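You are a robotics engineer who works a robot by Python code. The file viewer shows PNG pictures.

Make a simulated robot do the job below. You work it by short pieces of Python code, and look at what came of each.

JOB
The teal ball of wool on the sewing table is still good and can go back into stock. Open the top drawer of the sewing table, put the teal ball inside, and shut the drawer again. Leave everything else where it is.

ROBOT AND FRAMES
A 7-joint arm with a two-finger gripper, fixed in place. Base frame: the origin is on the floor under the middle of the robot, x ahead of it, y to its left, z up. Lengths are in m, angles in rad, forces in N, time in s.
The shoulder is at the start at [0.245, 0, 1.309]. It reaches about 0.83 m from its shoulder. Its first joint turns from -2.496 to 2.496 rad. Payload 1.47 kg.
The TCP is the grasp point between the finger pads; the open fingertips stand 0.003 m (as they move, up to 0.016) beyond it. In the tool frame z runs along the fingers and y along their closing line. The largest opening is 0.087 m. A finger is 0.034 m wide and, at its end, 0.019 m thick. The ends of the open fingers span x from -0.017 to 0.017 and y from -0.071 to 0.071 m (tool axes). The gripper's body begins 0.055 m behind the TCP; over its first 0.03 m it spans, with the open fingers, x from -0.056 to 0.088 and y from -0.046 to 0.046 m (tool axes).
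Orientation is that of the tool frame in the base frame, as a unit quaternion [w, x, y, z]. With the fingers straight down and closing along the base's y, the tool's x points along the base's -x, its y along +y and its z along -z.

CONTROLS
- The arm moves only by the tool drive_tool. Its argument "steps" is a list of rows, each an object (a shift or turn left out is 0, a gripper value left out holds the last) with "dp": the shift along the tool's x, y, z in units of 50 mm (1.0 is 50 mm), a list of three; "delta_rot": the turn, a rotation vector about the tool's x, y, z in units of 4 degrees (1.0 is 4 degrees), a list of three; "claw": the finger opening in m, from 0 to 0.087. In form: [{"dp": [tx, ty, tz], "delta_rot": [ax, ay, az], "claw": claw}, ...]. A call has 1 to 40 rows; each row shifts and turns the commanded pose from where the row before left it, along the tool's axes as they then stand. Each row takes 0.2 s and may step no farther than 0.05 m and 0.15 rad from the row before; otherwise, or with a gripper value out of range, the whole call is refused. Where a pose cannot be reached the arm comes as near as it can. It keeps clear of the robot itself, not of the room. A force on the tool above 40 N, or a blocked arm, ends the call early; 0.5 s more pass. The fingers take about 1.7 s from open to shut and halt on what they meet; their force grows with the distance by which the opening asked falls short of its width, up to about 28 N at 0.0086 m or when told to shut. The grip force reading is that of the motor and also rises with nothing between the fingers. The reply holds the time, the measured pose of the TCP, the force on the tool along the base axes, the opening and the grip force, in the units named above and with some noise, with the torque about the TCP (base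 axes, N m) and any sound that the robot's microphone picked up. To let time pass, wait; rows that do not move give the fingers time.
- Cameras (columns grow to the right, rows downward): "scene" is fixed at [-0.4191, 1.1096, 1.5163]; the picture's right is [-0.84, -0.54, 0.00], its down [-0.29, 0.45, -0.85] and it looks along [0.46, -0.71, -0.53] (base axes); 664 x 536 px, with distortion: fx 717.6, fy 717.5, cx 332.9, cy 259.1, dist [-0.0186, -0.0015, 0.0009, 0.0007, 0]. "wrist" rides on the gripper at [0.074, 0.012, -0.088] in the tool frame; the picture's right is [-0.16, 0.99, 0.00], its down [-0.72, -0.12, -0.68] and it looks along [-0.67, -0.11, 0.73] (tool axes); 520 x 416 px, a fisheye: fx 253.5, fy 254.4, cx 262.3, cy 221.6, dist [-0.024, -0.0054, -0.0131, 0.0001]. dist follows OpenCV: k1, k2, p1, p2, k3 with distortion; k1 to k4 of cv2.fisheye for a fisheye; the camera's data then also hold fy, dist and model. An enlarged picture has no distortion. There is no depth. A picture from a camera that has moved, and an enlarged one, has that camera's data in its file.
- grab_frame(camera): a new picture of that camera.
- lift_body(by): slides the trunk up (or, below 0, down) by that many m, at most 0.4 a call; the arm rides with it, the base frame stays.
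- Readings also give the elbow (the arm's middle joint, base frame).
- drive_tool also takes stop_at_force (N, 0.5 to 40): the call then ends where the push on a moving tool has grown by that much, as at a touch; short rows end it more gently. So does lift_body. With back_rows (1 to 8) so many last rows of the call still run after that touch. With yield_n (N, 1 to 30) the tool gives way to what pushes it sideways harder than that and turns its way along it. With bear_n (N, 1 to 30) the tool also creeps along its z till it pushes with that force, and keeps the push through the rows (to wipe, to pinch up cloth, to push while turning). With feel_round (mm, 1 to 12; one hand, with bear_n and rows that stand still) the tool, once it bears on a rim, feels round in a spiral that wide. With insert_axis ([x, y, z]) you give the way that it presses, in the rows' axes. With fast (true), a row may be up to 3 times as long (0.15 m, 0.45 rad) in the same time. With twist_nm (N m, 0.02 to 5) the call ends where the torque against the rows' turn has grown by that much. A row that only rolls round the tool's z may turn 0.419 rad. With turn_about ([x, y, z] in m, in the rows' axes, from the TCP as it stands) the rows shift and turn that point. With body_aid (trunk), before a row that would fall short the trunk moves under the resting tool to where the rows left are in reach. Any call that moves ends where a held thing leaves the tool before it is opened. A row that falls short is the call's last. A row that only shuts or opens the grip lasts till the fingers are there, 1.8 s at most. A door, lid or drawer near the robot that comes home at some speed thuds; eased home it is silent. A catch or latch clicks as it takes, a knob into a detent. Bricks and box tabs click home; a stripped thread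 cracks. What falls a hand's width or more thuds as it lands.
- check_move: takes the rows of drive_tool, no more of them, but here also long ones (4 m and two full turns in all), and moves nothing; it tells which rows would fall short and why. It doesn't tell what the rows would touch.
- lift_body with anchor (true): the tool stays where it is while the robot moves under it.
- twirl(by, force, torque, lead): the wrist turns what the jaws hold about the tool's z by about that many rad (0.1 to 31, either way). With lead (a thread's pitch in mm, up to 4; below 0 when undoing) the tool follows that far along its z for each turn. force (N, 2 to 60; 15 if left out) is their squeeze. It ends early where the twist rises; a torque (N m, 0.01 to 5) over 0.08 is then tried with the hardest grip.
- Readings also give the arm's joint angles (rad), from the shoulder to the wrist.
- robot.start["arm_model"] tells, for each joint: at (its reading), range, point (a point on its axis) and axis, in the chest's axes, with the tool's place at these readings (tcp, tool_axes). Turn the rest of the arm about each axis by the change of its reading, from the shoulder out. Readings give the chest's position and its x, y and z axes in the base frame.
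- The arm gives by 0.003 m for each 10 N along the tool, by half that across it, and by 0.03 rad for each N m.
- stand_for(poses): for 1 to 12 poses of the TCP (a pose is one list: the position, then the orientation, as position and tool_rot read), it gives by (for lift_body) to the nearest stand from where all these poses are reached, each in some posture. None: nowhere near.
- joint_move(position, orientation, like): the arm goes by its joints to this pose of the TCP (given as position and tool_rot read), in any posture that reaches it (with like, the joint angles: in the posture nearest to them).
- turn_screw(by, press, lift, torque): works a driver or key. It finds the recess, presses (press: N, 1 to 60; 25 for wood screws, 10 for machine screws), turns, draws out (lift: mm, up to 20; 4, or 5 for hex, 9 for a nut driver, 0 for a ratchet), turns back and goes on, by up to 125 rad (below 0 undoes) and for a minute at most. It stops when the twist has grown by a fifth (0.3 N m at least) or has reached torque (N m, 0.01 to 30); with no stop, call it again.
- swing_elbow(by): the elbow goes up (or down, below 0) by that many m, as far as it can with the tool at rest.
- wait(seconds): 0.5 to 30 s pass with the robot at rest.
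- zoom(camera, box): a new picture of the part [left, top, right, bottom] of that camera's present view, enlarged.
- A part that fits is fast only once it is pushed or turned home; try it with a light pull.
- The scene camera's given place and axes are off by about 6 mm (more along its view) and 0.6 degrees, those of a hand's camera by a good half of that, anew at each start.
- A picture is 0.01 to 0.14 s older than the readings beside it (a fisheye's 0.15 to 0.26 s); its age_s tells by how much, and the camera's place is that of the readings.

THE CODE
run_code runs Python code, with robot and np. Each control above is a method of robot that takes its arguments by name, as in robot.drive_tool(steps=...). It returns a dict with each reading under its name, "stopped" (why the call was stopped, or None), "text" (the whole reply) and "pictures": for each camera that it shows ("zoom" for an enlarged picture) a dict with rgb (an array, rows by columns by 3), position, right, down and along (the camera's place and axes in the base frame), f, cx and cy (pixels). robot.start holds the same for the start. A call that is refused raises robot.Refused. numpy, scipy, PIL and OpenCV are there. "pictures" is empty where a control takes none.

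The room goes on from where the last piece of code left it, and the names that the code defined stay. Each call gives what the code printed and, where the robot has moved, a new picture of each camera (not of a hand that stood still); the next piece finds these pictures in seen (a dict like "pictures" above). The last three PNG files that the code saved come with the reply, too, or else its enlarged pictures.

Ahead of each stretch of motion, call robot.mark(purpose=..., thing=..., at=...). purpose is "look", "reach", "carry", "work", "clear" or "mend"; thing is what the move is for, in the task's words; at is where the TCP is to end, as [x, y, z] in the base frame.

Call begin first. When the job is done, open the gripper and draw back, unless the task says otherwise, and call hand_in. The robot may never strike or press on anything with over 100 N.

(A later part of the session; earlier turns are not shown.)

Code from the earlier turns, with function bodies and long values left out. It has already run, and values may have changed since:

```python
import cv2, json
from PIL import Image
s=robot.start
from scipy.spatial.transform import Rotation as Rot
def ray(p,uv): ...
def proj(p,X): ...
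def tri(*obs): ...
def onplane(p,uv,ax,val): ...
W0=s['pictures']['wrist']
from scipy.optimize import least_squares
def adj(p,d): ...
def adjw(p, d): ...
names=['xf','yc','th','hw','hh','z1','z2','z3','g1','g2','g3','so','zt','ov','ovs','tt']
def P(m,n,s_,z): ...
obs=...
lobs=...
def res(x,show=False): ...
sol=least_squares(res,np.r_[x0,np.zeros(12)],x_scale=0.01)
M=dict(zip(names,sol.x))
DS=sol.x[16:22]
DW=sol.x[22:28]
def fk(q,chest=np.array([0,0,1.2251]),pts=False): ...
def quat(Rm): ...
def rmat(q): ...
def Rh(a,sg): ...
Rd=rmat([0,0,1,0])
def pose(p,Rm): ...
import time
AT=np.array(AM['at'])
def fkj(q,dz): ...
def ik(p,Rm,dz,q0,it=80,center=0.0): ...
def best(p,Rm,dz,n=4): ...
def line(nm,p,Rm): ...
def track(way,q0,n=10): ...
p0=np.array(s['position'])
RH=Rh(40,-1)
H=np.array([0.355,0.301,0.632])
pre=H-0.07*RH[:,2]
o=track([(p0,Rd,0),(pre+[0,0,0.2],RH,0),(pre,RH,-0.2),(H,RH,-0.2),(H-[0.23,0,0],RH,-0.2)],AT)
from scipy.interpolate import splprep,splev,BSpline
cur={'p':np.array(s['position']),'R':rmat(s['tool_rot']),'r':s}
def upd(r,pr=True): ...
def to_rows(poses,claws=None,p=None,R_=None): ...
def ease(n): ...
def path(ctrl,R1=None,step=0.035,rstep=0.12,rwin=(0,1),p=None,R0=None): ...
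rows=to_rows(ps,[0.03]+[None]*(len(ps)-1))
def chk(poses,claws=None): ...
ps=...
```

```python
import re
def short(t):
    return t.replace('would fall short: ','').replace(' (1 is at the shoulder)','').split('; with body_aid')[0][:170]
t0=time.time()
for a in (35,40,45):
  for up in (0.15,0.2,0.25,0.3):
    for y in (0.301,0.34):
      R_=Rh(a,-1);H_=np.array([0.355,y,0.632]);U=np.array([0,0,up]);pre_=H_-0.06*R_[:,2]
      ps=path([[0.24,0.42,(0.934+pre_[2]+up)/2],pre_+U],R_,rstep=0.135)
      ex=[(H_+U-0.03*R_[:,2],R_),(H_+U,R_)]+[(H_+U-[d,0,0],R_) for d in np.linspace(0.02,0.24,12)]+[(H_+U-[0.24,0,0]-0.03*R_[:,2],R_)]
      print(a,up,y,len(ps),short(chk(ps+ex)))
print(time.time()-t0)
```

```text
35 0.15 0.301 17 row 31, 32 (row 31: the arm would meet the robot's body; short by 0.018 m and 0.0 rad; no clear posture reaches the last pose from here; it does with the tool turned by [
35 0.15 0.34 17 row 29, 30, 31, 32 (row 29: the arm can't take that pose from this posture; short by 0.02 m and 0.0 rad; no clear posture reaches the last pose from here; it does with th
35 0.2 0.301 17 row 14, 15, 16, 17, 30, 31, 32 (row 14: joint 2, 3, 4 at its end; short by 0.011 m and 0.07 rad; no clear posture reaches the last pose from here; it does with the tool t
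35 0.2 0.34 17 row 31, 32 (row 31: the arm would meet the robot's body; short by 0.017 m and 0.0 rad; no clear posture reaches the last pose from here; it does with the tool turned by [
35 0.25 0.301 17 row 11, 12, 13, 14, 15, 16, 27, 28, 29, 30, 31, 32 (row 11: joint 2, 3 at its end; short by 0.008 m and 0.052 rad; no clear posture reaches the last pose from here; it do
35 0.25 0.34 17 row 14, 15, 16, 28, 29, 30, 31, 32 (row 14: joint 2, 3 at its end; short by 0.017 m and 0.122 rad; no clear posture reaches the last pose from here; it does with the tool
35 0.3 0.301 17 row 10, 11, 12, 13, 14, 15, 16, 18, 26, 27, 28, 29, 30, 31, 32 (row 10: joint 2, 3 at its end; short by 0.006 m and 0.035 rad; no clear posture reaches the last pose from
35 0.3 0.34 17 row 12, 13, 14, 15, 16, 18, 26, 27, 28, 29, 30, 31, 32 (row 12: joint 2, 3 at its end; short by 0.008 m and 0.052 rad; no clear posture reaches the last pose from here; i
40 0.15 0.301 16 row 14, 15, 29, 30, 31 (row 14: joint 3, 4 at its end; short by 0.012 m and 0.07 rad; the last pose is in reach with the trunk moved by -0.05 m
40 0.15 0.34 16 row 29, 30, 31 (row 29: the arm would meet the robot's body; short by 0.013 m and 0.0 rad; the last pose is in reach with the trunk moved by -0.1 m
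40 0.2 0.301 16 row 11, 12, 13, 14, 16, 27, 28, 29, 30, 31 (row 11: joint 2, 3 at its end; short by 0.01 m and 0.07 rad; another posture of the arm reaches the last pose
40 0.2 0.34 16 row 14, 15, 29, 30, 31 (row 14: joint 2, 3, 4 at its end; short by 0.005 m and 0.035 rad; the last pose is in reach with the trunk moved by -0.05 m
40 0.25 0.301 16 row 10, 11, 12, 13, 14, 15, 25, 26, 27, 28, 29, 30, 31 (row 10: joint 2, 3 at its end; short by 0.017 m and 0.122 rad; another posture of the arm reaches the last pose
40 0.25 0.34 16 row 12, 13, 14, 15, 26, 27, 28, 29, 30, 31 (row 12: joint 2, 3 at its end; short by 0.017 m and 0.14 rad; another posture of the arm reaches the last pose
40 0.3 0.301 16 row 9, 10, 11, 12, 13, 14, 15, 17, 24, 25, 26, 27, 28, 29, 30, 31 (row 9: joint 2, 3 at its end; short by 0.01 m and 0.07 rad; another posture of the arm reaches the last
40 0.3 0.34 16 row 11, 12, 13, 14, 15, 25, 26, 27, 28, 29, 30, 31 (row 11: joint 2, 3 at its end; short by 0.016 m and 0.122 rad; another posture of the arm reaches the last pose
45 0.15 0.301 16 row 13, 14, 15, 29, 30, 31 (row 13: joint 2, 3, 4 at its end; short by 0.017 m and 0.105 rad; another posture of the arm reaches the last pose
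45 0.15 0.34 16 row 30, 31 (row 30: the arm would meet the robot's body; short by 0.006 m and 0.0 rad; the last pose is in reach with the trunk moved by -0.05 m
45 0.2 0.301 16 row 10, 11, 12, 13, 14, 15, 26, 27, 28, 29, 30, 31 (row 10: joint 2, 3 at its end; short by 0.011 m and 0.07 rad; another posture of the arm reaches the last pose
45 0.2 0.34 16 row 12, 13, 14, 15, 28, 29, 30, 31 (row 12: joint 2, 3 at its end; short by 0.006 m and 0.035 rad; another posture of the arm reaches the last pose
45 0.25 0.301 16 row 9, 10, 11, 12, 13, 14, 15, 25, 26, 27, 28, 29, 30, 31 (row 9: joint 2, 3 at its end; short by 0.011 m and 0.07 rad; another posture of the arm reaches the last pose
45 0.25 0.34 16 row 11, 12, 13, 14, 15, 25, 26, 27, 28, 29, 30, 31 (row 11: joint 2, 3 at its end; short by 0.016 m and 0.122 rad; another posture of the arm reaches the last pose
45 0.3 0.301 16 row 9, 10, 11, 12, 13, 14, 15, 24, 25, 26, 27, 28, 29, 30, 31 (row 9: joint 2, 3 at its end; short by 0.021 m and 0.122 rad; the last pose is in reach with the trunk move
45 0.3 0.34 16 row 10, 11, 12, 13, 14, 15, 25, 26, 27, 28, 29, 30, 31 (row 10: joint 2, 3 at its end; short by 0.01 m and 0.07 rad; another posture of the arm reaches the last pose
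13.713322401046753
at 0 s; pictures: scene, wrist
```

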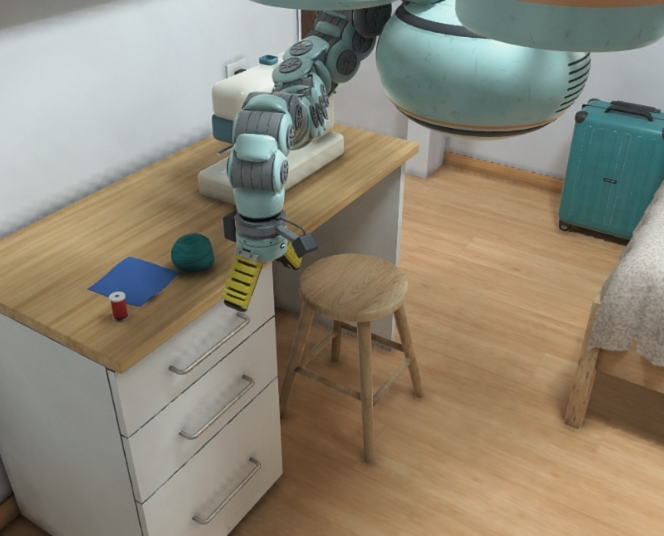

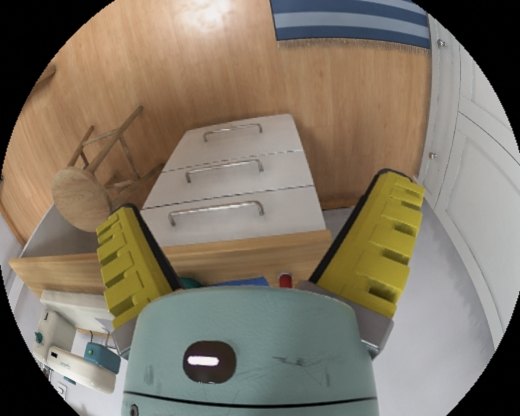

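```python
def Rhs(a,sk): return Rh(a,-1)@Rot.from_rotvec([0,np.radians(sk),0]).as_matrix()
print(Rhs(40,10)[:,2])
for a in (38,42,45):
  for up in (0.13,0.16,0.19):
    for y,sk in ((0.355,0),(0.33,10),(0.35,10)):
      R_=Rhs(a,sk);H_=np.array([0.355,y,0.632]);U=np.array([0,0,up]);pre_=H_-0.06*R_[:,2]
      ps=path([pre_+U],R_,rstep=0.135)
      ex=[(H_+U-0.03*R_[:,2],R_),(H_+U,R_)]+[(H_+U-[d,0,0],R_) for d in np.linspace(0.02,0.24,12)]+[(H_+U-[0.24,0,0]-0.03*R_[:,2],R_)]
      print(a,up,y,sk,len(ps),len(ps+ex),short(chk(ps+ex))[:110])
```

```text
[ 0.754 -0.174 -0.633]
38 0.13 0.355 0 16 31 row 26, 27, 28, 29, 30, 31 (row 26: the arm can't take that pose from this posture; short by 0.007 m and 0.0 r
38 0.13 0.33 10 16 31 row 25, 26, 27, 28, 29, 30, 31 (row 25: the arm can't take that pose from this posture; short by 0.01 m and 0.
38 0.13 0.35 10 16 31 row 23, 24, 25, 26, 27, 28, 29, 30 (row 23: the arm can't take that pose from this posture; short by 0.019 m a
38 0.16 0.355 0 16 31 row 28, 29, 30, 31 (row 28: the arm would meet the robot's body; short by 0.011 m and 0.0 rad; the last pose i
38 0.16 0.33 10 16 31 row 27, 28, 29, 30, 31 (row 27: the arm can't take that pose from this posture; short by 0.01 m and 0.0 rad; n
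38 0.16 0.35 10 16 31 row 25, 26, 27, 28, 29, 30, 31 (row 25: the arm can't take that pose from this posture; short by 0.005 m and 0
38 0.19 0.355 0 16 31 row 29, 30, 31 (row 29: the arm would meet the robot's body; short by 0.005 m and 0.0 rad; the last pose is in
38 0.19 0.33 10 16 31 row 29, 30, 31 (row 29: joint 6 at its end; short by 0.02 m and 0.0 rad; no clear posture reaches the last pos
38 0.19 0.35 10 16 31 row 27, 28, 29, 30, 31 (row 27: the arm can't take that pose from this posture; short by 0.01 m and 0.0 rad; n
42 0.13 0.355 0 16 31 row 27, 28, 29, 30 (row 27: the arm would meet the robot's body; short by 0.004 m and 0.0 rad; the last pose i
42 0.13 0.33 10 16 31 row 27, 28, 29, 30, 31 (row 27: the arm can't take that pose from this posture; short by 0.021 m and 0.0 rad; 
42 0.13 0.35 10 16 31 row 24, 25, 26, 27, 28, 29, 30 (row 24: the arm can't take that pose from this posture; short by 0.008 m and 0
42 0.16 0.355 0 16 31 row 29, 30, 31 (row 29: the arm would meet the robot's body; short by 0.011 m and 0.0 rad; the last pose is in
42 0.16 0.33 10 16 31 row 28, 29, 30, 31 (row 28: the arm can't take that pose from this posture; short by 0.009 m and 0.0 rad; no c
42 0.16 0.35 10 16 31 row 27, 28, 29, 30, 31 (row 27: the arm can't take that pose from this posture; short by 0.021 m and 0.0 rad; 
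42 0.19 0.355 0 16 31 row 30, 31 (row 30: the arm would meet the robot's body; short by 0.006 m and 0.0 rad; the last pose is in rea
42 0.19 0.33 10 16 31 row 30, 31 (row 30: joint 6 at its end; short by 0.02 m and 0.0 rad; no clear posture reaches the last pose fr
42 0.19 0.35 10 16 31 row 28, 29, 30, 31 (row 28: the arm can't take that pose from this posture; short by 0.009 m and 0.0 rad; no c
45 0.13 0.355 0 16 31 row 28, 29, 30 (row 28: the arm would meet the robot's body; short by 0.006 m and 0.0 rad; the last pose is in
45 0.13 0.33 10 16 31 row 28, 29, 30, 31 (row 28: the arm can't take that pose from this posture; short by 0.02 m and 0.0 rad; the l
45 0.13 0.35 10 16 31 row 26, 27, 28, 29, 30 (row 26: the arm can't take that pose from this posture; short by 0.02 m and 0.0 rad; n
45 0.16 0.355 0 16 31 row 30, 31 (row 30: the arm would meet the robot's body; short by 0.015 m and 0.0 rad; the last pose is in rea
45 0.16 0.33 10 16 31 row 29, 30, 31 (row 29: the arm can't take that pose from this posture; short by 0.01 m and 0.0 rad; the last 
45 0.16 0.35 10 16 31 row 28, 29, 30, 31 (row 28: the arm can't take that pose from this posture; short by 0.02 m and 0.0 rad; no cl
45 0.19 0.355 0 16 31 row 15, 30, 31 (row 15: joint 2, 3, 4 at its end; short by 0.009 m and 0.07 rad; another posture of the arm re
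45 0.19 0.33 10 16 31 row 30, 31 (row 30: the arm would meet the robot's body; short by 0.006 m and 0.0 rad; the last pose is in rea
45 0.19 0.35 10 16 31 row 29, 30, 31 (row 29: the arm would meet the robot's body; short by 0.012 m and 0.0 rad; no clear posture re
at 0 s; pictures: scene, wrist
```

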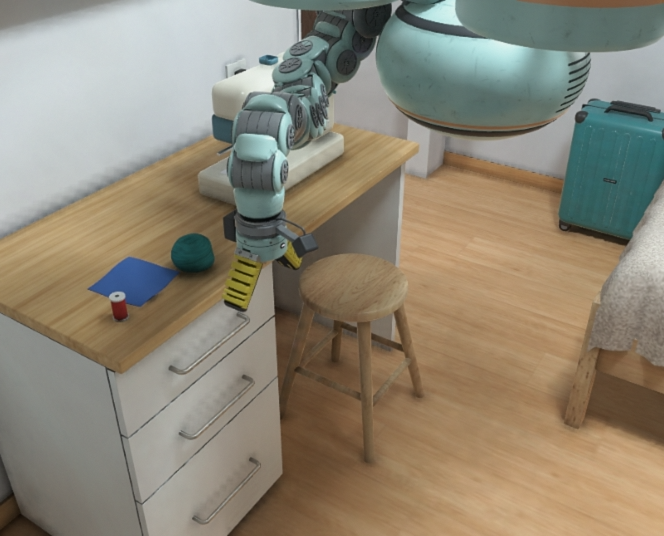

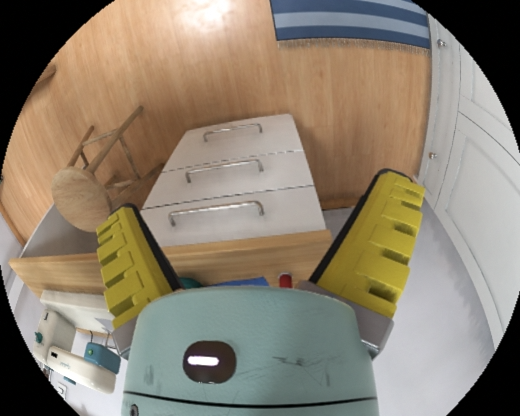

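```python
for a in (46,49,52):
  for up in (0.13,0.15,0.17,0.19):
    for y,sk in ((0.345,0),(0.36,0)):
      R_=Rhs(a,sk);H_=np.array([0.355,y,0.632]);U=np.array([0,0,up]);pre_=H_-0.05*R_[:,2]
      ps=path([[0.26,0.42,(0.934+pre_[2]+up)/2-0.01],pre_+U],R_,rstep=0.135)
      ex=[(H_+U-0.03*R_[:,2],R_),(H_+U,R_)]+[(H_+U-[d,0,0],R_) for d in np.linspace(0.02,0.24,12)]+[(H_+U-[0.24,0,0]-0.025*R_[:,2],Rhs(a+4,sk))]
      print(a,up,y,sk,len(ps),len(ps+ex),short(chk(ps+ex))[:110])
```

```text
46 0.13 0.345 0 16 31 row 29, 30 (row 29: the arm can't take that pose from this posture; short by 0.007 m and 0.0 rad; the last pos
46 0.13 0.36 0 16 31 row 28, 29, 30 (row 28: the arm can't take that pose from this posture; short by 0.009 m and 0.0 rad; the last
46 0.15 0.345 0 16 31 row 30 (row 30: the arm can't take that pose from this posture; short by 0.007 m and 0.0 rad; another posture 
46 0.15 0.36 0 16 31 row 29, 30 (row 29: the arm can't take that pose from this posture; short by 0.006 m and 0.0 rad; the last pos
46 0.17 0.345 0 16 31 row 15 (row 15: joint 3, 4 at its end; short by 0.004 m and 0.017 rad; another posture of the arm reaches the 
46 0.17 0.36 0 16 31 row 30 (row 30: the arm can't take that pose from this posture; short by 0.009 m and 0.0 rad; another posture 
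46 0.19 0.345 0 16 31 row 14, 15, 30 (row 14: joint 2, 3, 4 at its end; short by 0.009 m and 0.052 rad; another posture of the arm r
46 0.19 0.36 0 16 31 every row is in reach
49 0.13 0.345 0 16 31 row 30 (row 30: the arm can't take that pose from this posture; short by 0.01 m and 0.0 rad; another posture o
49 0.13 0.36 0 16 31 row 29, 30 (row 29: the arm would meet the robot's body; short by 0.011 m and 0.0 rad; the last pose is in rea
49 0.15 0.345 0 16 31 every row is in reach
49 0.15 0.36 0 16 31 row 30 (row 30: the arm can't take that pose from this posture; short by 0.01 m and 0.0 rad; another posture o
49 0.17 0.345 0 16 31 row 14, 15, 30 (row 14: joint 2, 3, 4 at its end; short by 0.005 m and 0.035 rad; another posture of the arm r
49 0.17 0.36 0 16 31 every row is in reach
49 0.19 0.345 0 16 31 row 13, 14, 15, 29, 30 (row 13: joint 2, 3 at its end; short by 0.014 m and 0.105 rad; another posture of the 
49 0.19 0.36 0 16 31 row 14, 16, 30 (row 14: joint 2, 3 at its end; short by 0.007 m and 0.052 rad; another posture of the arm reac
52 0.13 0.345 0 16 31 every row is in reach
52 0.13 0.36 0 16 31 row 30 (row 30: the arm would meet the robot's body; short by 0.015 m and 0.0 rad; another posture of the arm 
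52 0.15 0.345 0 16 31 row 15 (row 15: joint 3, 4 at its end; short by 0.009 m and 0.052 rad; another posture of the arm reaches the 
52 0.15 0.36 0 16 31 every row is in reach
52 0.17 0.345 0 16 31 row 14, 16, 30 (row 14: joint 2, 3, 4 at its end; short by 0.016 m and 0.105 rad; another posture of the arm r
52 0.17 0.36 0 16 31 row 15 (row 15: joint 2, 3, 4 at its end; short by 0.004 m and 0.017 rad; another posture of the arm reaches t
52 0.19 0.345 0 16 31 row 12, 13, 14, 15, 27, 28, 29, 30 (row 12: joint 2, 3 at its end; short by 0.01 m and 0.07 rad; another postu
52 0.19 0.36 0 16 31 row 13, 14, 15, 29, 30 (row 13: joint 2, 3 at its end; short by 0.009 m and 0.07 rad; another posture of the a
at 0 s; pictures: scene, wrist
```

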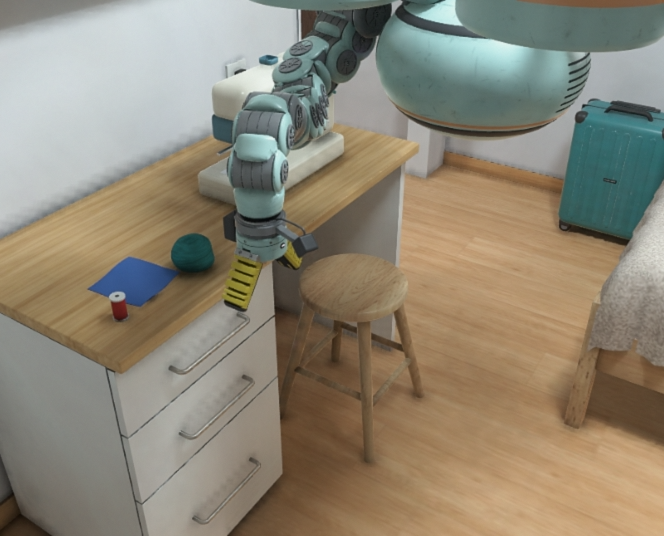

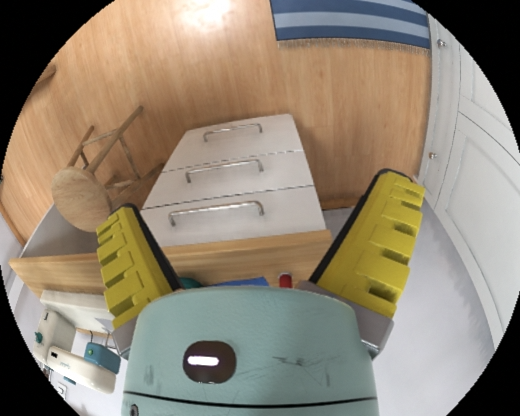

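```python
RH=Rh(48,-1);H=np.array([0.355,0.355,0.632]);UP=0.165;U=np.array([0,0,UP]);pre=H-0.052*RH[:,2]
ps=path([[0.26,0.42,(0.934+pre[2]+UP)/2-0.01],pre+U],RH,rstep=0.135)
ex=[(H+U-0.03*RH[:,2],RH),(H+U,RH)]+[(H+U-[d,0,0],RH) for d in np.linspace(0.02,0.225,12)]
t=chk(ps+ex);print(t)
if t.startswith('every'):
    robot.mark(purpose='reach',thing='top drawer handle',at=[float(v) for v in pre+U])
    r=upd(robot.drive_tool(steps=to_rows(ps,[0.023]+[None]*(len(ps)-1))))
```

```text
every row is in reach
t: 3.7
position: [0.3212, 0.3545, 0.8371]
tool_rot: [0.254, -0.659, 0.661, -0.255]
contact_force: [-0.9, 0.4, 0.4]
moment: [-0.01, -0.01, 0.01]
grip_width: 0.0251
finger_force: 4.3
joint angles: [-1.066, 0.613, -0.635, -0.283, -0.333, -0.349, 0.937]
elbow: [0.1889, 0.2801, 1.135]
joints allow a turn about the tool's z of: [2.094, -3.84]
trunk travel left (down, up): [-0.599, 0.641]
chest position: [0.0001, -0.0003, 1.2251]
chest axes: [[1.0, 0.0, 0.0001], [0.0, 1.0, 0.0001], [-0.0001, -0.0001, 1.0]]
at 4 s; pictures: scene, wrist
```

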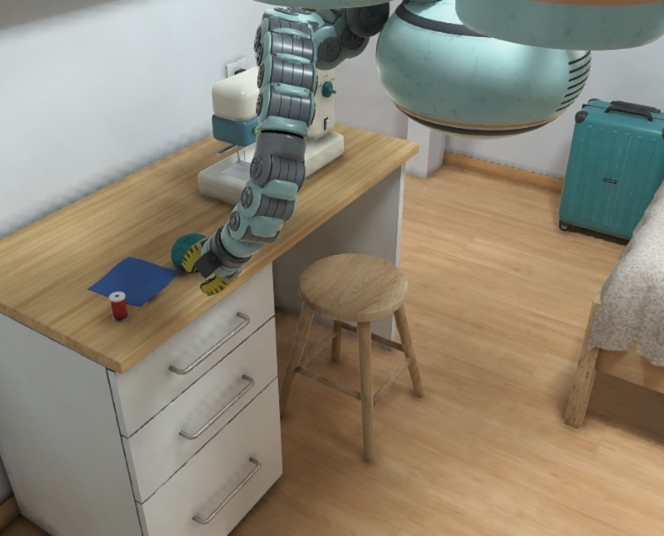

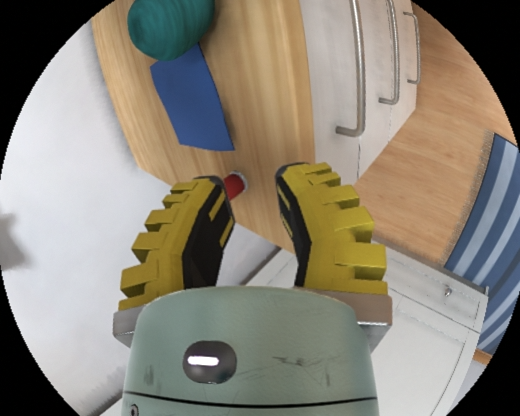

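```python
W1=seen['wrist'];S1=seen['scene'];pose1=(cur['p'].copy(),cur['R'].copy())
Z1a=robot.zoom(camera='wrist',box=[270,0,450,190])['pictures']['zoom']
Z1b=robot.zoom(camera='wrist',box=[100,0,300,210])['pictures']['zoom']
Z1c=robot.zoom(camera='scene',box=[160,215,270,305])['pictures']['zoom']
for z in (Z1a,Z1b):print({k:v for k,v in z.items() if k!='rgb'})
```

```text
{'position': array([0.256, 0.283, 0.895]), 'right': array([-0.733,  0.158, -0.662]), 'down': array([-0.369,  0.725,  0.581]), 'along': array([ 0.572,  0.67 , -0.473]), 'f': 245.9, 'cx': -7.7, 'cy': 527.3, 'age_s': 0.234}
{'position': array([0.256, 0.283, 0.895]), 'right': array([-0.733,  0.158, -0.662]), 'down': array([-0.369,  0.725,  0.581]), 'along': array([ 0.572,  0.67 , -0.473]), 'f': 220.1, 'cx': 471.9, 'cy': 471.9, 'age_s': 0.234}
at 4 s; pictures: 126_zoom.png, 127_zoom.png, 128_zoom.png
```

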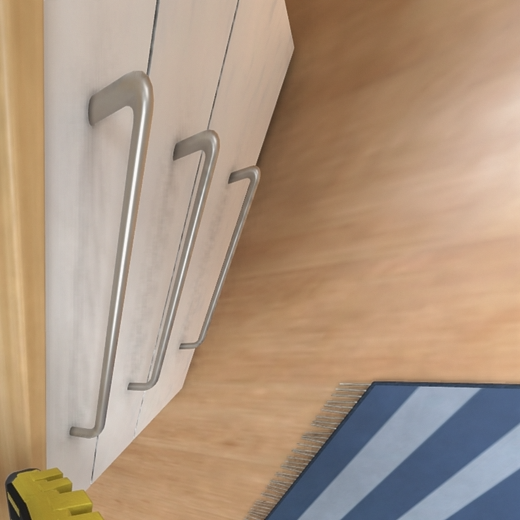

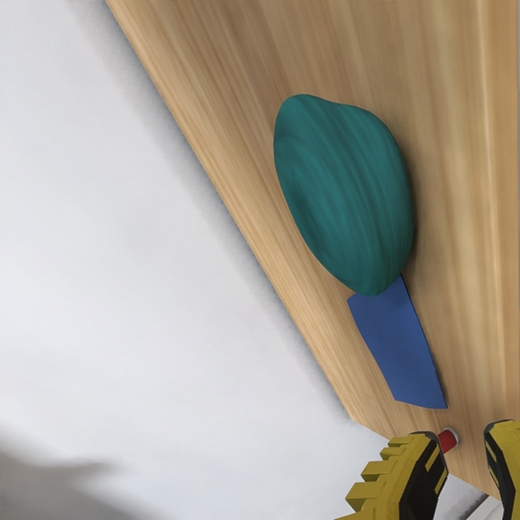

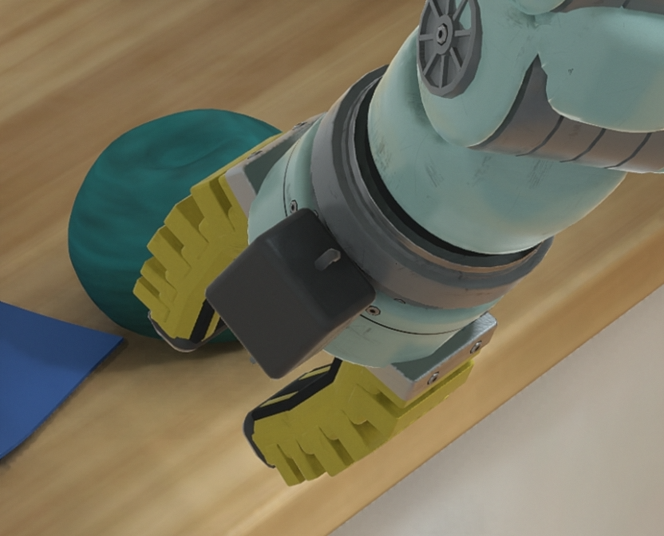

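```python
obs+=[('w',Z1a,(71,431),lambda m:P(m,0,m['hh'],m['z1'])),('w',Z1a,(92,110),lambda m:P(m,0,-m['hh'],m['z1'])),
('w',Z1a,(129,386),lambda m:P(m,0,m['hh'],m['z2'])),('w',Z1a,(176,151),lambda m:P(m,0,-m['hh'],m['z2'])),
('w',Z1a,(181,346),lambda m:P(m,0,m['hh'],m['z3'])),('w',Z1a,(231,178),lambda m:P(m,0,-m['hh'],m['z3'])),
('w',Z1a,(294,47),lambda m:P(m,0,-m['hw'],m['g3'])),('w',Z1a,(182,387),lambda m:P(m,0,m['hw'],m['g3']))]
lobs+=[('w',Z1a,(123.5,250),lambda m:(-m['so'],m['z1'])),('w',Z1a,(103.5,400),lambda m:(-m['so'],m['z1'])),('w',Z1a,(46,350),lambda m:(-m['ov'],m['zt']-m['tt']))]
def refit():
    global sol,M,DS,DW
    sol=least_squares(res,sol.x,x_scale=0.01,loss='soft_l1')
    sd=np.sqrt(np.diag(np.linalg.inv(sol.jac.T@sol.jac)))
    print([(n,round(float(v),4),round(float(e),4)) for n,v,e in zip(names+['s']*6+['w']*6,sol.x,sd)]);print(sol.fun.round(1))
    M=dict(zip(names,sol.x));DS=sol.x[16:22];DW=sol.x[22:28]
refit()
def ortho(p,o,e1,e2,r1,r2,sc=5000,grid=0.01,fn=None):
    a=np.arange(r1[0],r1[1],1/sc);b=np.arange(r2[0],r2[1],1/sc);A,B=np.meshgrid(a,b)
    X=np.array(o)+A.reshape(-1,1)*np.array(e1)+B.reshape(-1,1)*np.array(e2)
    uv=proj(p,X).reshape(A.shape+(2,)).astype(np.float32)
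    im=cv2.remap(np.ascontiguousarray(p['rgb']),uv[...,0],uv[...,1],cv2.INTER_CUBIC);ov=im.copy()
    for g in np.arange(np.ceil(r1[0]/grid),r1[1]/grid):
        u=int((g*grid-r1[0])*sc);cv2.line(ov,(u,0),(u,im.shape[0]),(255,0,0),1);
    for g in np.arange(np.ceil(r2[0]/grid),r2[1]/grid):
        v=int((g*grid-r2[0])*sc);cv2.line(ov,(0,v),(im.shape[1],v),(255,0,0),1)
    im=cv2.addWeighted(im,0.7,ov,0.3,0)
    for g in np.arange(np.ceil(r1[0]/grid),r1[1]/grid): cv2.putText(im,'%d'%round(g*grid*1000),(int((g*grid-r1[0])*sc)+1,11),0,0.36,(0,0,255),1)
    for g in np.arange(np.ceil(r2[0]/grid),r2[1]/grid): cv2.putText(im,'%d'%round(g*grid*1000),(1,int((g*grid-r2[0])*sc)-2),0,0.36,(0,0,255),1)
    if fn:Image.fromarray(im).save(fn)
    return im
Rm=cur['R'];ortho(adjw(W1,DW),cur['p']+0.017*Rm[:,0],Rm[:,1],Rm[:,2],(-0.08,0.08),(-0.07,0.03),fn='fing.png')
ortho(adjw(W0,DW),p0+0.017*Rd[:,0],Rd[:,1],Rd[:,2],(-0.08,0.08),(-0.07,0.03),fn='fing0.png');
```

```text
[('xf', 0.3879, 0.0018), ('yc', 0.3069, 0.0012), ('th', -0.0026, 0.0034), ('hw', 0.2213, 0.0012), ('hh', 0.0998, 0.0006), ('z1', 0.6302, 0.0037), ('z2', 0.4604, 0.0045), ('z3', 0.1994, 0.0057), ('g1', 0.5522, 0.0041), ('g2', 0.3721, 0.005), ('g3', 0.0337, 0.0065), ('so', 0.0318, 0.0006), ('zt', 0.7406, 0.0036), ('ov', 0.0227, 0.0013), ('ovs', 0.0018, 0.0009), ('tt', 0.0228, 0.0013), ('s', -0.001, 0.004), ('s', -0.0021, 0.0046), ('s', 0.0023, 0.0041), ('s', 0.0013, 0.0019), ('s', 0.0028, 0.0022), ('s', -0.0053, 0.003), ('w', 0.005, 0.0016), ('w', -0.0015, 0.0017), ('w', -0.0006, 0.0026), ('w', 0.0005, 0.002), ('w', 0.0062, 0.0017), ('w', 0.0013, 0.0022)]
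[-0.1 -0.1 -0.3 -0.2 -0.3  0.3 -1.1 -0.2 -0.2 -0.  -0.6  0.5  1.   0.2  1.   0.8 -0.1 -0.4  0.5 -0.2  0.3 -0.3  1.  -0.  -0.6 -0.1 -0.1 -0.3 -0.2 -0.2 -0.2
  0.1  0.3 -0.3  0.3 -0.6  0.5 -0.2 -0.1  0.6  0.6 -0.1 -0.4 -0.1 -0.2  1.4 -0.3 -0.1  0.3  0.4  0.2 -0.3  0.7  0.1  0.2 -0.2 -0.1  0.  -0.5  0.1 -1.2 -0.4
 -1.7 -0.4  1.7  0.2  0.3  0.9  0.8  0.6 -0.4 -0.5 -0.1 -1.   0.4  0.3 -0.2 -0.4  0.5  0.2  0.4 -0.8  1.7 -0.5 -0.2  0.1  1.2  0.3]
at 4 s; pictures: fing.png, fing0.png
```

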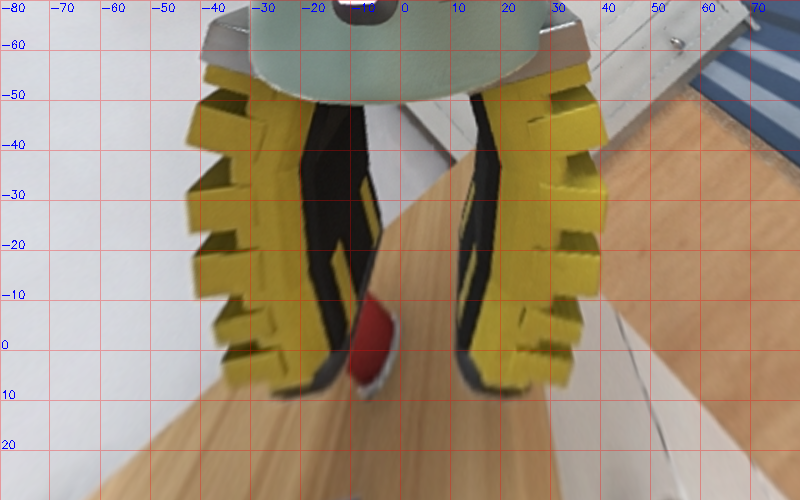

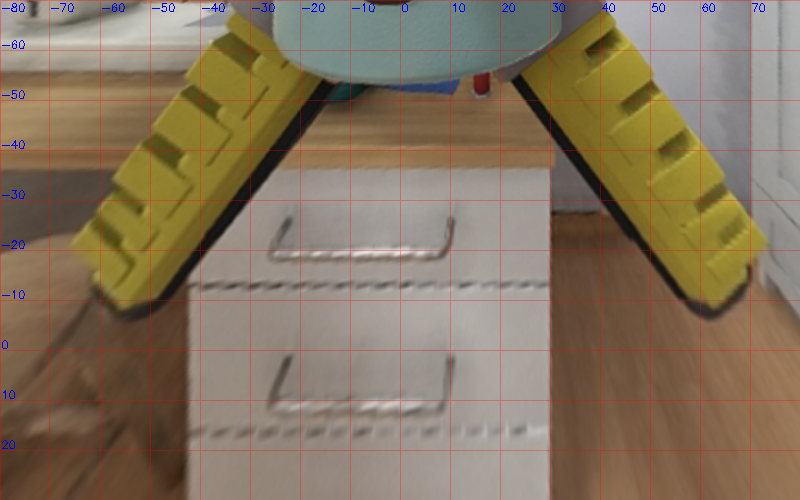

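```python
robot.mark(purpose='reach',thing='top drawer handle',at=[float(v) for v in cur['p']-U])
r=upd(robot.lift_body(by=-UP))
W2=robot.grab_frame(camera='wrist')['pictures']['wrist'];pose2=(cur['p'].copy(),cur['R'].copy())
Z2a=robot.zoom(camera='wrist',box=[160,70,360,250])['pictures']['zoom']
Z2s=robot.zoom(camera='scene',box=[155,295,265,385])['pictures']['zoom']
for W_,(p_,R_) in ((W0,(p0,Rd)),(W1,pose1),(W2,pose2)):
    print((R_.T@(W_['position']-p_)*1000).round(1),R_.T@W_['along'],R_.T@W_['right'])
```

```text
t: 6.9
position: [0.321, 0.3564, 0.6709]
tool_rot: [0.254, -0.659, 0.66, -0.254]
contact_force: [-0.3, 0.0, -0.6]
moment: [0.02, 0.02, 0.03]
grip_width: 0.0251
finger_force: 5.1
joint angles: [-1.091, 0.618, -0.625, -0.29, -0.328, -0.342, 0.935]
elbow: [0.1876, 0.2807, 0.9707]
trunk travel left (down, up): [-0.434, 0.806]
chest position: [0.0007, -0.0006, 1.0602]
chest axes: [[1.0, 0.0, 0.0], [0.0, 1.0, 0.0], [0.0, 0.0, 1.0]]
[ 71.5  13.5 -90.5] [-0.672 -0.107  0.733] [-0.157  0.988 -0.   ]
[ 71.8   8.8 -86.6] [-0.672 -0.105  0.733] [-0.156  0.988 -0.001]
[ 73.3   9.2 -88.4] [-0.67  -0.107  0.735] [-0.158  0.987  0.   ]
at 7 s; pictures: scene, wrist, 131_zoom.png, 132_zoom.png
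```

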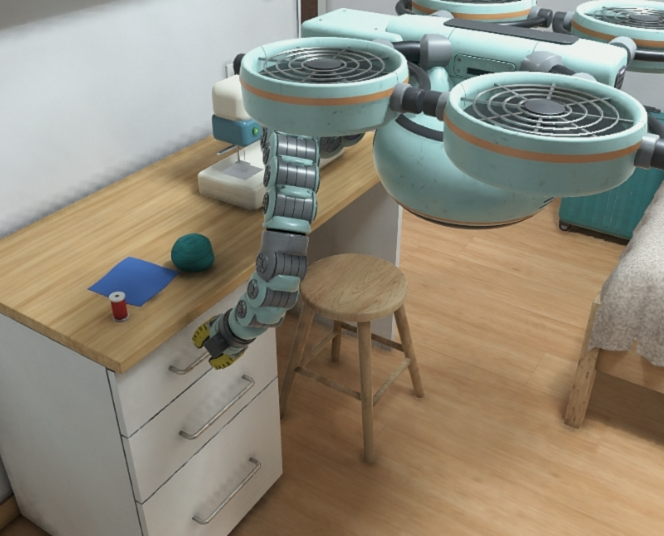

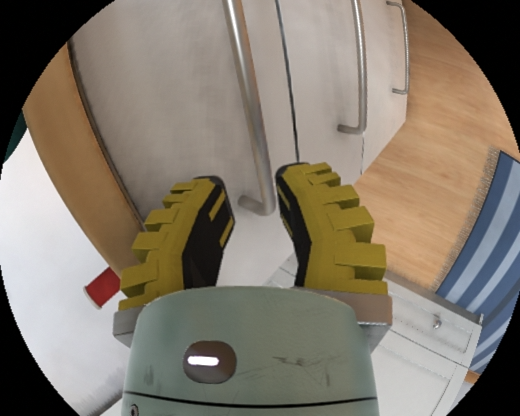

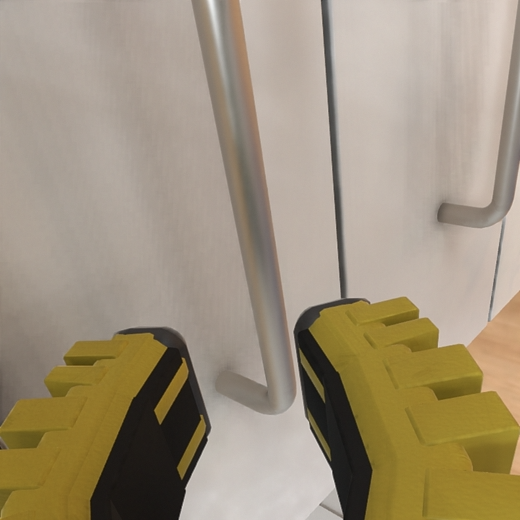

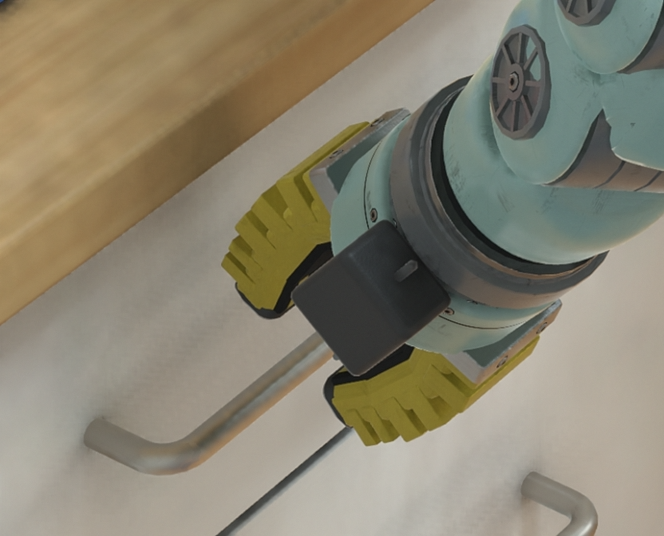

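```python
obs+=[('w',Z2a,(225,382),lambda m:P(m,0,m['hh'],m['z1'])),('w',Z2a,(442,212),lambda m:P(m,0,m['hh'],m['z2']))]
lobs+=[('w',Z2a,(216,5),lambda m:(-m['so'],m['z1'])),('w',Z2a,(249.5,200),lambda m:(-m['so'],m['z1'])),('w',Z2a,(277,360),lambda m:(-m['so'],m['z1'])),
('w',Z2a,(325,5),lambda m:(0,m['g1'])),('w',Z2a,(343,290),lambda m:(0,m['g1']))]
refit()
Za=adjw(Z2a,DW);Zs=adj(Z2s,DS);p_,R_=pose2
B=P(M,-M['so'],0.356-M['yc'],M['z1']);print('bar',B,'in tool',R_.T@(B-p_)*1000)
def ang(uv):
    o,d=ray(Za,uv);return np.arctan2(d[2],d[0])
D=np.linalg.norm((B-Za['position'])[[0,2]]);print('dia',D*(ang((192,5))-ang((240,5))),D*(ang((229.5,200))-ang((269,200))))
# finger outer corners on the far (+y) side, seen by both cameras
for nm,a,b in (('upper',(77,341),(221,264)),('lower',(406,296),(367,446))):
    X,e=tri((Za,a),(Zs,b));print(nm,X,e,R_.T@(X-p_)*1000)
ortho(Za,p_+0.017*R_[:,0],R_[:,1],R_[:,2],(-0.05,0.05),(-0.03,0.07),sc=7000,fn='fing.png');
```

```text
[('xf', 0.3896, 0.0015), ('yc', 0.3061, 0.0012), ('th', -0.0024, 0.0034), ('hw', 0.2233, 0.0007), ('hh', 0.1008, 0.0003), ('z1', 0.6261, 0.0031), ('z2', 0.4545, 0.0034), ('z3', 0.1913, 0.0041), ('g1', 0.5468, 0.0032), ('g2', 0.3655, 0.0038), ('g3', 0.0245, 0.0045), ('so', 0.0321, 0.0004), ('zt', 0.737, 0.0033), ('ov', 0.0224, 0.0013), ('ovs', 0.0017, 0.0009), ('tt', 0.0229, 0.0013), ('s', -0.0047, 0.0043), ('s', 0.0028, 0.0039), ('s', 0.0055, 0.0047), ('s', 0.0014, 0.002), ('s', 0.0039, 0.0024), ('s', -0.0049, 0.0031), ('w', 0.0052, 0.0017), ('w', -0.0031, 0.0015), ('w', -0.0006, 0.0028), ('w', 0.0004, 0.002), ('w', 0.0062, 0.0017), ('w', 0.0017, 0.0019)]
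[-0.2 -0.2  0.1 -0.6 -0.1  0.2 -1.3  0.1 -0.5  0.2 -0.6  0.4  0.9  0.7  0.8  0.9  0.1 -0.6  0.4 -0.4  0.5 -0.2  0.7 -0.1 -0.8 -0.1  0.1 -0.1 -0.4  0.1 -0.1
 -0.   0.2 -0.3  0.4 -0.7  0.3 -0.1 -0.   0.3  0.7 -0.2 -0.4 -0.2 -0.2  1.5 -0.4 -0.1  0.2  0.5  0.1 -0.1  1.2 -0.   0.6  0.   0.2 -0.2 -0.3  0.1 -1.3 -0.5
 -1.8 -0.7  1.1  0.5  0.3  0.6 -0.3 -0.4 -0.3  0.3  0.8  0.7 -0.5 -0.5 -0.1 -1.3  0.   0.1  0.5  0.1 -0.3  0.4  0.1 -0.9  0.6  1.1  0.2  0.6 -0.7  1.7 -1.
 -0.2  0.1  1.2  0.3]
bar [0.358 0.356 0.626] in tool [ 0.298  2.9   57.755]
dia 0.0101184653409637 0.01035553170476989
upper [0.378 0.356 0.672] [0.0058, 0.0058] [  0.524 -43.363  37.331]
lower [0.319 0.357 0.615] [0.0025, 0.0025] [-0.369 38.564 39.954]
at 7 s; pictures: fing.png
```

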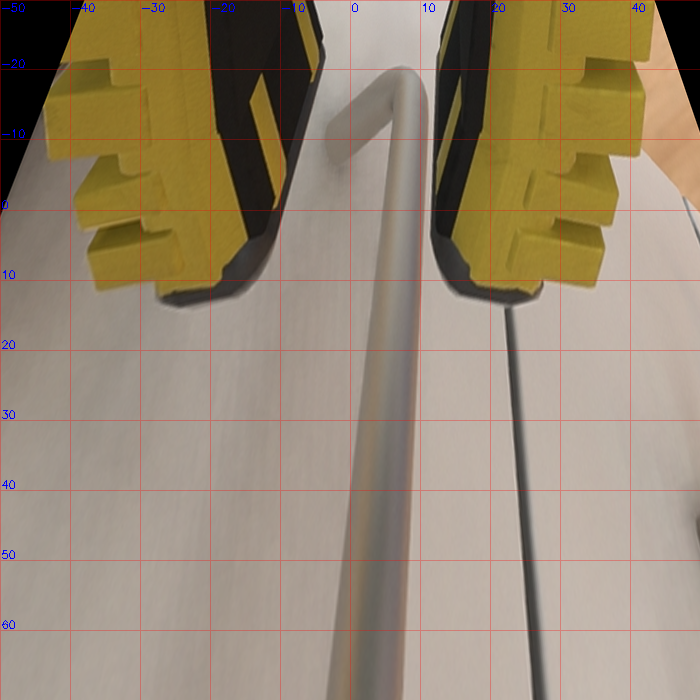

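```python
R_=cur['R'];tgt=cur['p']+R_@np.array([0,0.006,0.0535])
robot.mark(purpose='reach',thing='top drawer handle',at=[float(v) for v in tgt])
ps=path([tgt],step=0.02)
r=upd(robot.drive_tool(steps=to_rows(ps,[0.020]+[None]*(len(ps)-1)),stop_at_force=4))
W3=robot.grab_frame(camera='wrist')['pictures']['wrist'];pose3=(cur['p'].copy(),cur['R'].copy())
Z3a=robot.zoom(camera='wrist',box=[150,110,350,290])['pictures']['zoom']
Z3s=robot.zoom(camera='scene',box=[155,305,265,395])['pictures']['zoom']
```

```text
t: 9.5
position: [0.352, 0.3564, 0.6286]
tool_rot: [0.254, -0.659, 0.66, -0.254]
contact_force: [-0.1, 0.2, 0.0]
moment: [0.02, -0.04, 0.0]
grip_width: 0.0216
finger_force: 4.8
joint angles: [-1.011, 0.532, -0.527, -0.264, -0.721, -0.353, 1.025]
elbow: [0.2293, 0.2864, 0.933]
joints allow a turn about the tool's z of: [1.92, -4.014]
trunk travel left (down, up): [-0.434, 0.806]
chest position: [0.0005, -0.0006, 1.0602]
chest axes: [[1.0, 0.0, -0.0002], [0.0, 1.0, 0.0], [0.0002, 0.0, 1.0]]
at 10 s; pictures: scene, wrist, 136_zoom.png, 137_zoom.png
```

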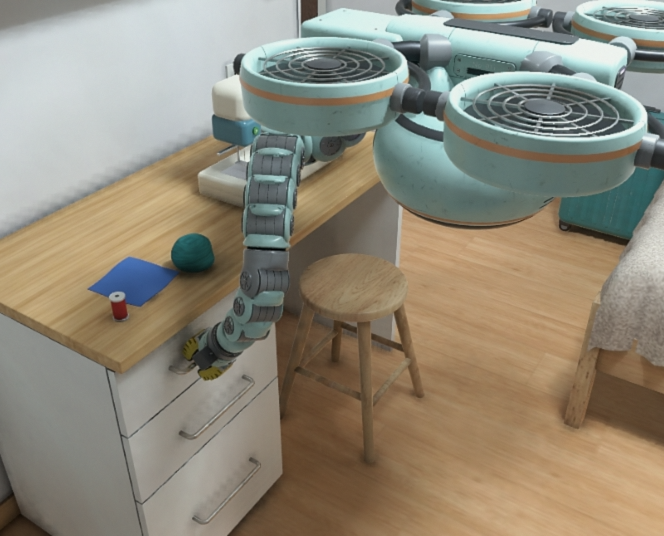

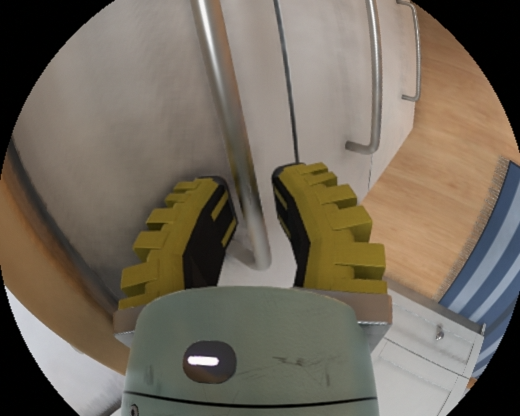

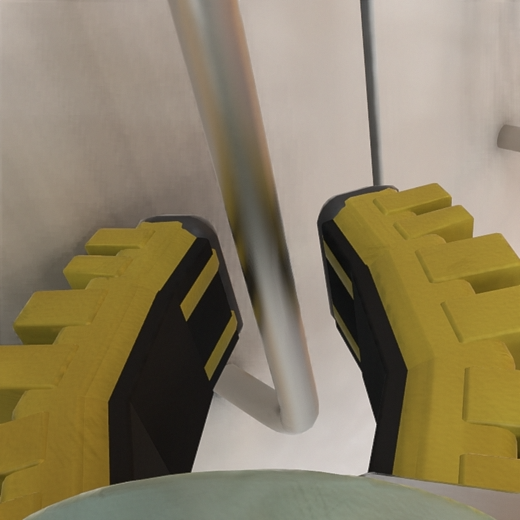

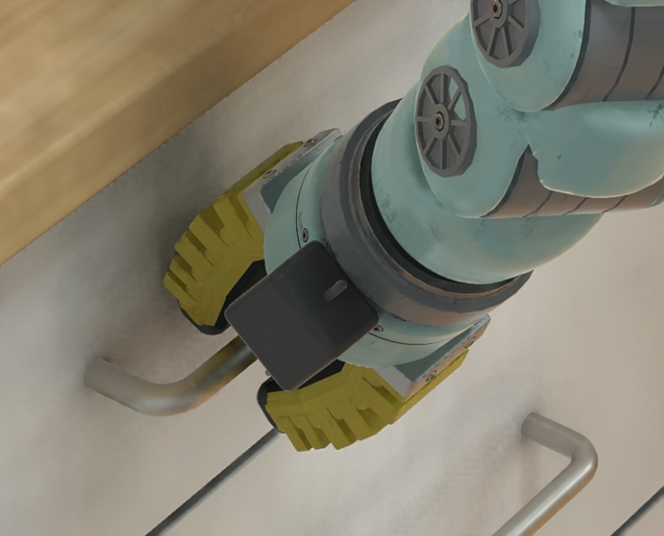

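```python
def angs(Z,uvs):
    Z=adjw(Z,DW);return np.array([np.arctan2(ray(Z,uv)[1][2],ray(Z,uv)[1][0]) for uv in uvs]),Z['position']
a2,c2=angs(Z2a,[(192,5),(240,5)]);a3,c3=angs(Z3a,[(168,5),(239,5)])
w2=a2[0]-a2[1];w3=a3[0]-a3[1];mv=(c3-c2)@R_[:,2]
D3=mv*w2/(w3-w2);print(w2,w3,mv,D3,D3*w3,'D for 10mm',0.01/w3)
for D in (D3,0.01/w3):
    B3=c3+D*np.array([np.cos(a3.mean()),0,np.sin(a3.mean())]);print(B3,cur['R'].T@(B3-cur['p'])*1000)
print(cur['R'].T@(c3-cur['p'])*1000, pose2[1].T@(c2-pose2[0])*1000)
print(cur['R'].T@(B-cur['p'])*1000)
```

```text
0.06974804553478875 0.10694903204237516 0.053872111872042515 0.10100470080652812 0.010802354982987893 D for 10mm 0.09350248252866672
[0.364 0.282 0.62 ] [74.652 -2.809 14.382]
[0.358 0.282 0.624] [74.657 -1.505  6.994]
[ 74.725  14.751 -85.085] [ 75.126  14.695 -86.791]
[ 0.318 -2.483  5.588]
at 10 s; pictures: none, as the robot has not moved
```

```python
def unwrap(Z,a0,span=0.1,ts=np.linspace(0.1,0.45,150),n=801):
    Z=adjw(Z,DW);a=np.linspace(a0-span,a0+span,n);A,T=np.meshgrid(a,ts)
    X=Z['position']+0.1*np.stack([np.cos(A),T,np.sin(A)],-1).reshape(-1,3)
    uv=proj(Z,X).reshape(A.shape+(2,)).astype(np.float32)
    return a,cv2.remap(np.ascontiguousarray(Z['rgb']),uv[...,0],uv[...,1],cv2.INTER_CUBIC)
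Z3b=robot.zoom(camera='wrist',box=[170,40,310,160])['pictures']['zoom']
Z3c=robot.zoom(camera='wrist',box=[320,70,440,180])['pictures']['zoom']
ims=[]
for Z,a0,ts in ((Z2a,a2.mean(),np.linspace(0.1,0.45,150)),(Z3b,a3.mean(),np.linspace(0.1,0.45,150))):
    a,im=unwrap(Z,a0,ts=ts);ims.append(im);g=np.linalg.norm(np.gradient(im.astype(float).mean(0),axis=0),axis=1)
    from scipy.signal import find_peaks
    pk,_=find_peaks(g,height=0.6,distance=15);print([(int(i),round(g[i],1)) for i in pk])
Image.fromarray(np.vstack(ims)).save('u.png');Image.fromarray(Z3c['rgb']).save('z3c.png')
```

```text
[(265, np.float64(8.8)), (291, np.float64(0.9)), (372, np.float64(0.7)), (415, np.float64(0.9)), (542, np.float64(7.0))]
[(185, np.float64(6.1)), (222, np.float64(0.8)), (425, np.float64(1.1)), (477, np.float64(0.9)), (610, np.float64(4.1))]
at 10 s; pictures: u.png, z3c.png
```

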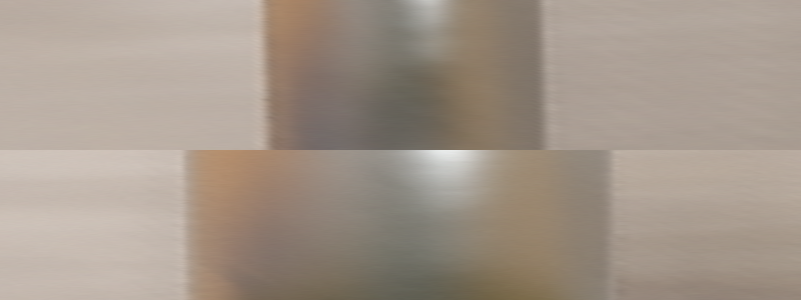

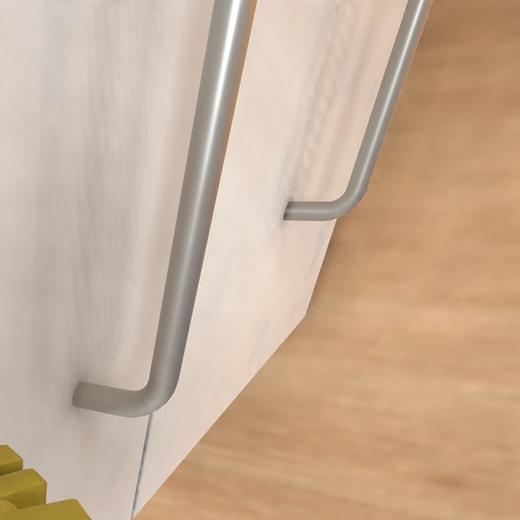

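```python
tgt=cur['p']+cur['R']@np.array([0,-0.001,0.007])
robot.mark(purpose='reach',thing='top drawer handle',at=[float(v) for v in tgt])
r=upd(robot.drive_tool(steps=[{'dp':[0,-0.01,0.08],'claw':0.016},{'dp':[0,-0.01,0.06]},{'claw':0.0}],stop_at_force=4))
Z4a=robot.zoom(camera='wrist',box=[150,110,350,290])['pictures']['zoom']
Z4s=robot.zoom(camera='scene',box=[155,305,265,395])['pictures']['zoom']
```

```text
t: 10.6
position: [0.3558, 0.3567, 0.6264]
tool_rot: [0.255, -0.659, 0.66, -0.255]
contact_force: [-0.7, -0.7, 0.7]
moment: [0.02, 0.0, -0.01]
grip_width: 0.0172
finger_force: 4.4
joint angles: [-1.0, 0.527, -0.525, -0.26, -0.74, -0.356, 1.025]
elbow: [0.2329, 0.2908, 0.9277]
joints allow a turn about the tool's z of: [2.094, -4.014]
trunk travel left (down, up): [-0.435, 0.805]
chest position: [-0.0011, 0.0, 1.0592]
chest axes: [[1.0, 0.0, -0.0003], [0.0, 1.0, -0.0001], [0.0003, 0.0001, 1.0]]
stopped in row 2: the force on the tool changed by as much as was asked; the commanded pose now lies on the row's line, as far along as the tool got
at 11 s; pictures: scene, wrist, 142_zoom.png, 143_zoom.png
```

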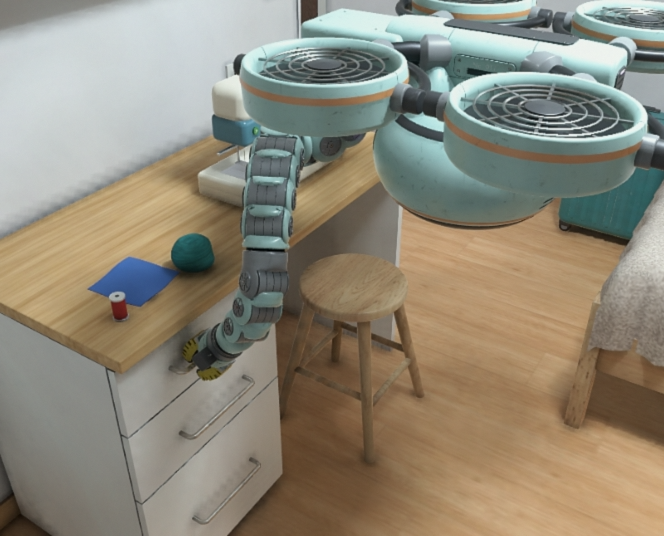

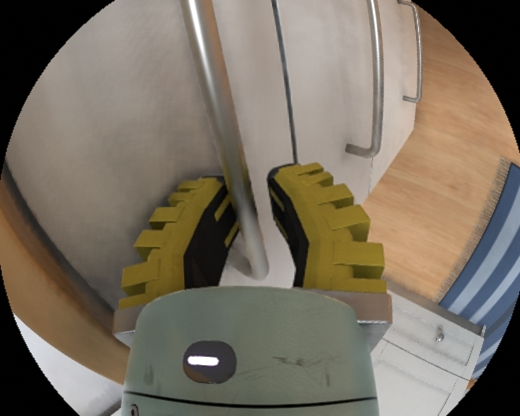

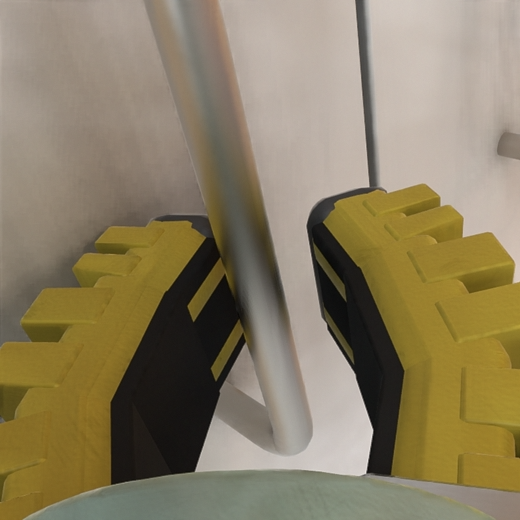

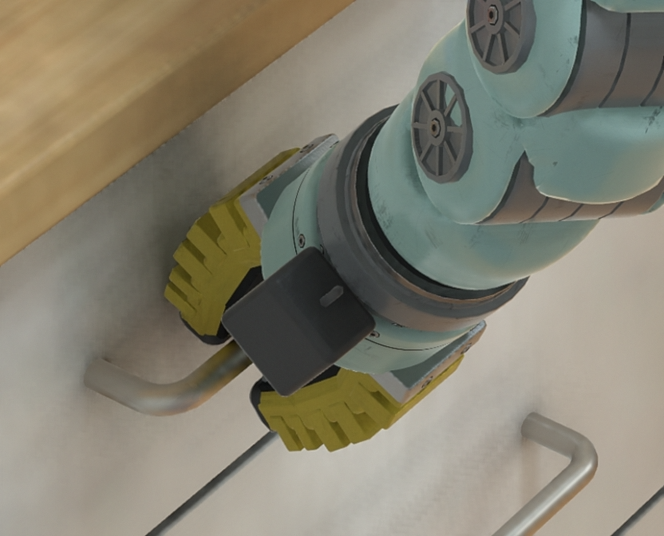

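```python
r=upd(robot.drive_tool(steps=[{'dp':[0,-0.01,0],'claw':0.0},{'dp':[0,-0.02,0]},{'dp':[0,-0.02,0]},{},{},{}]))
Z4a=robot.zoom(camera='wrist',box=[150,110,350,290])['pictures']['zoom']
Z4s=robot.zoom(camera='scene',box=[155,305,265,395])['pictures']['zoom']
print(chk([(cur['p']-[d,0,0],cur['R']) for d in np.linspace(0.01,0.24,24)]))
```

```text
t: 12.5
position: [0.3586, 0.356, 0.626]
tool_rot: [0.254, -0.66, 0.66, -0.254]
contact_force: [2.3, 2.3, -3.9]
mean force: [2.86, 2.31, -3.99]
moment: [-0.05, -0.03, 0.06]
grip_width: 0.0034
finger_force: 24.2
joint angles: [-0.995, 0.527, -0.522, -0.262, -0.747, -0.353, 1.023]
elbow: [0.2338, 0.2896, 0.9274]
joints allow a turn about the tool's z of: [1.92, -4.014]
trunk travel left (down, up): [-0.435, 0.805]
chest position: [-0.0008, 0.0, 1.0592]
chest axes: [[1.0, 0.0, 0.0], [0.0, 1.0, -0.0002], [0.0, 0.0002, 1.0]]
every row is in reach
at 13 s; pictures: scene, wrist, 146_zoom.png, 147_zoom.png
```

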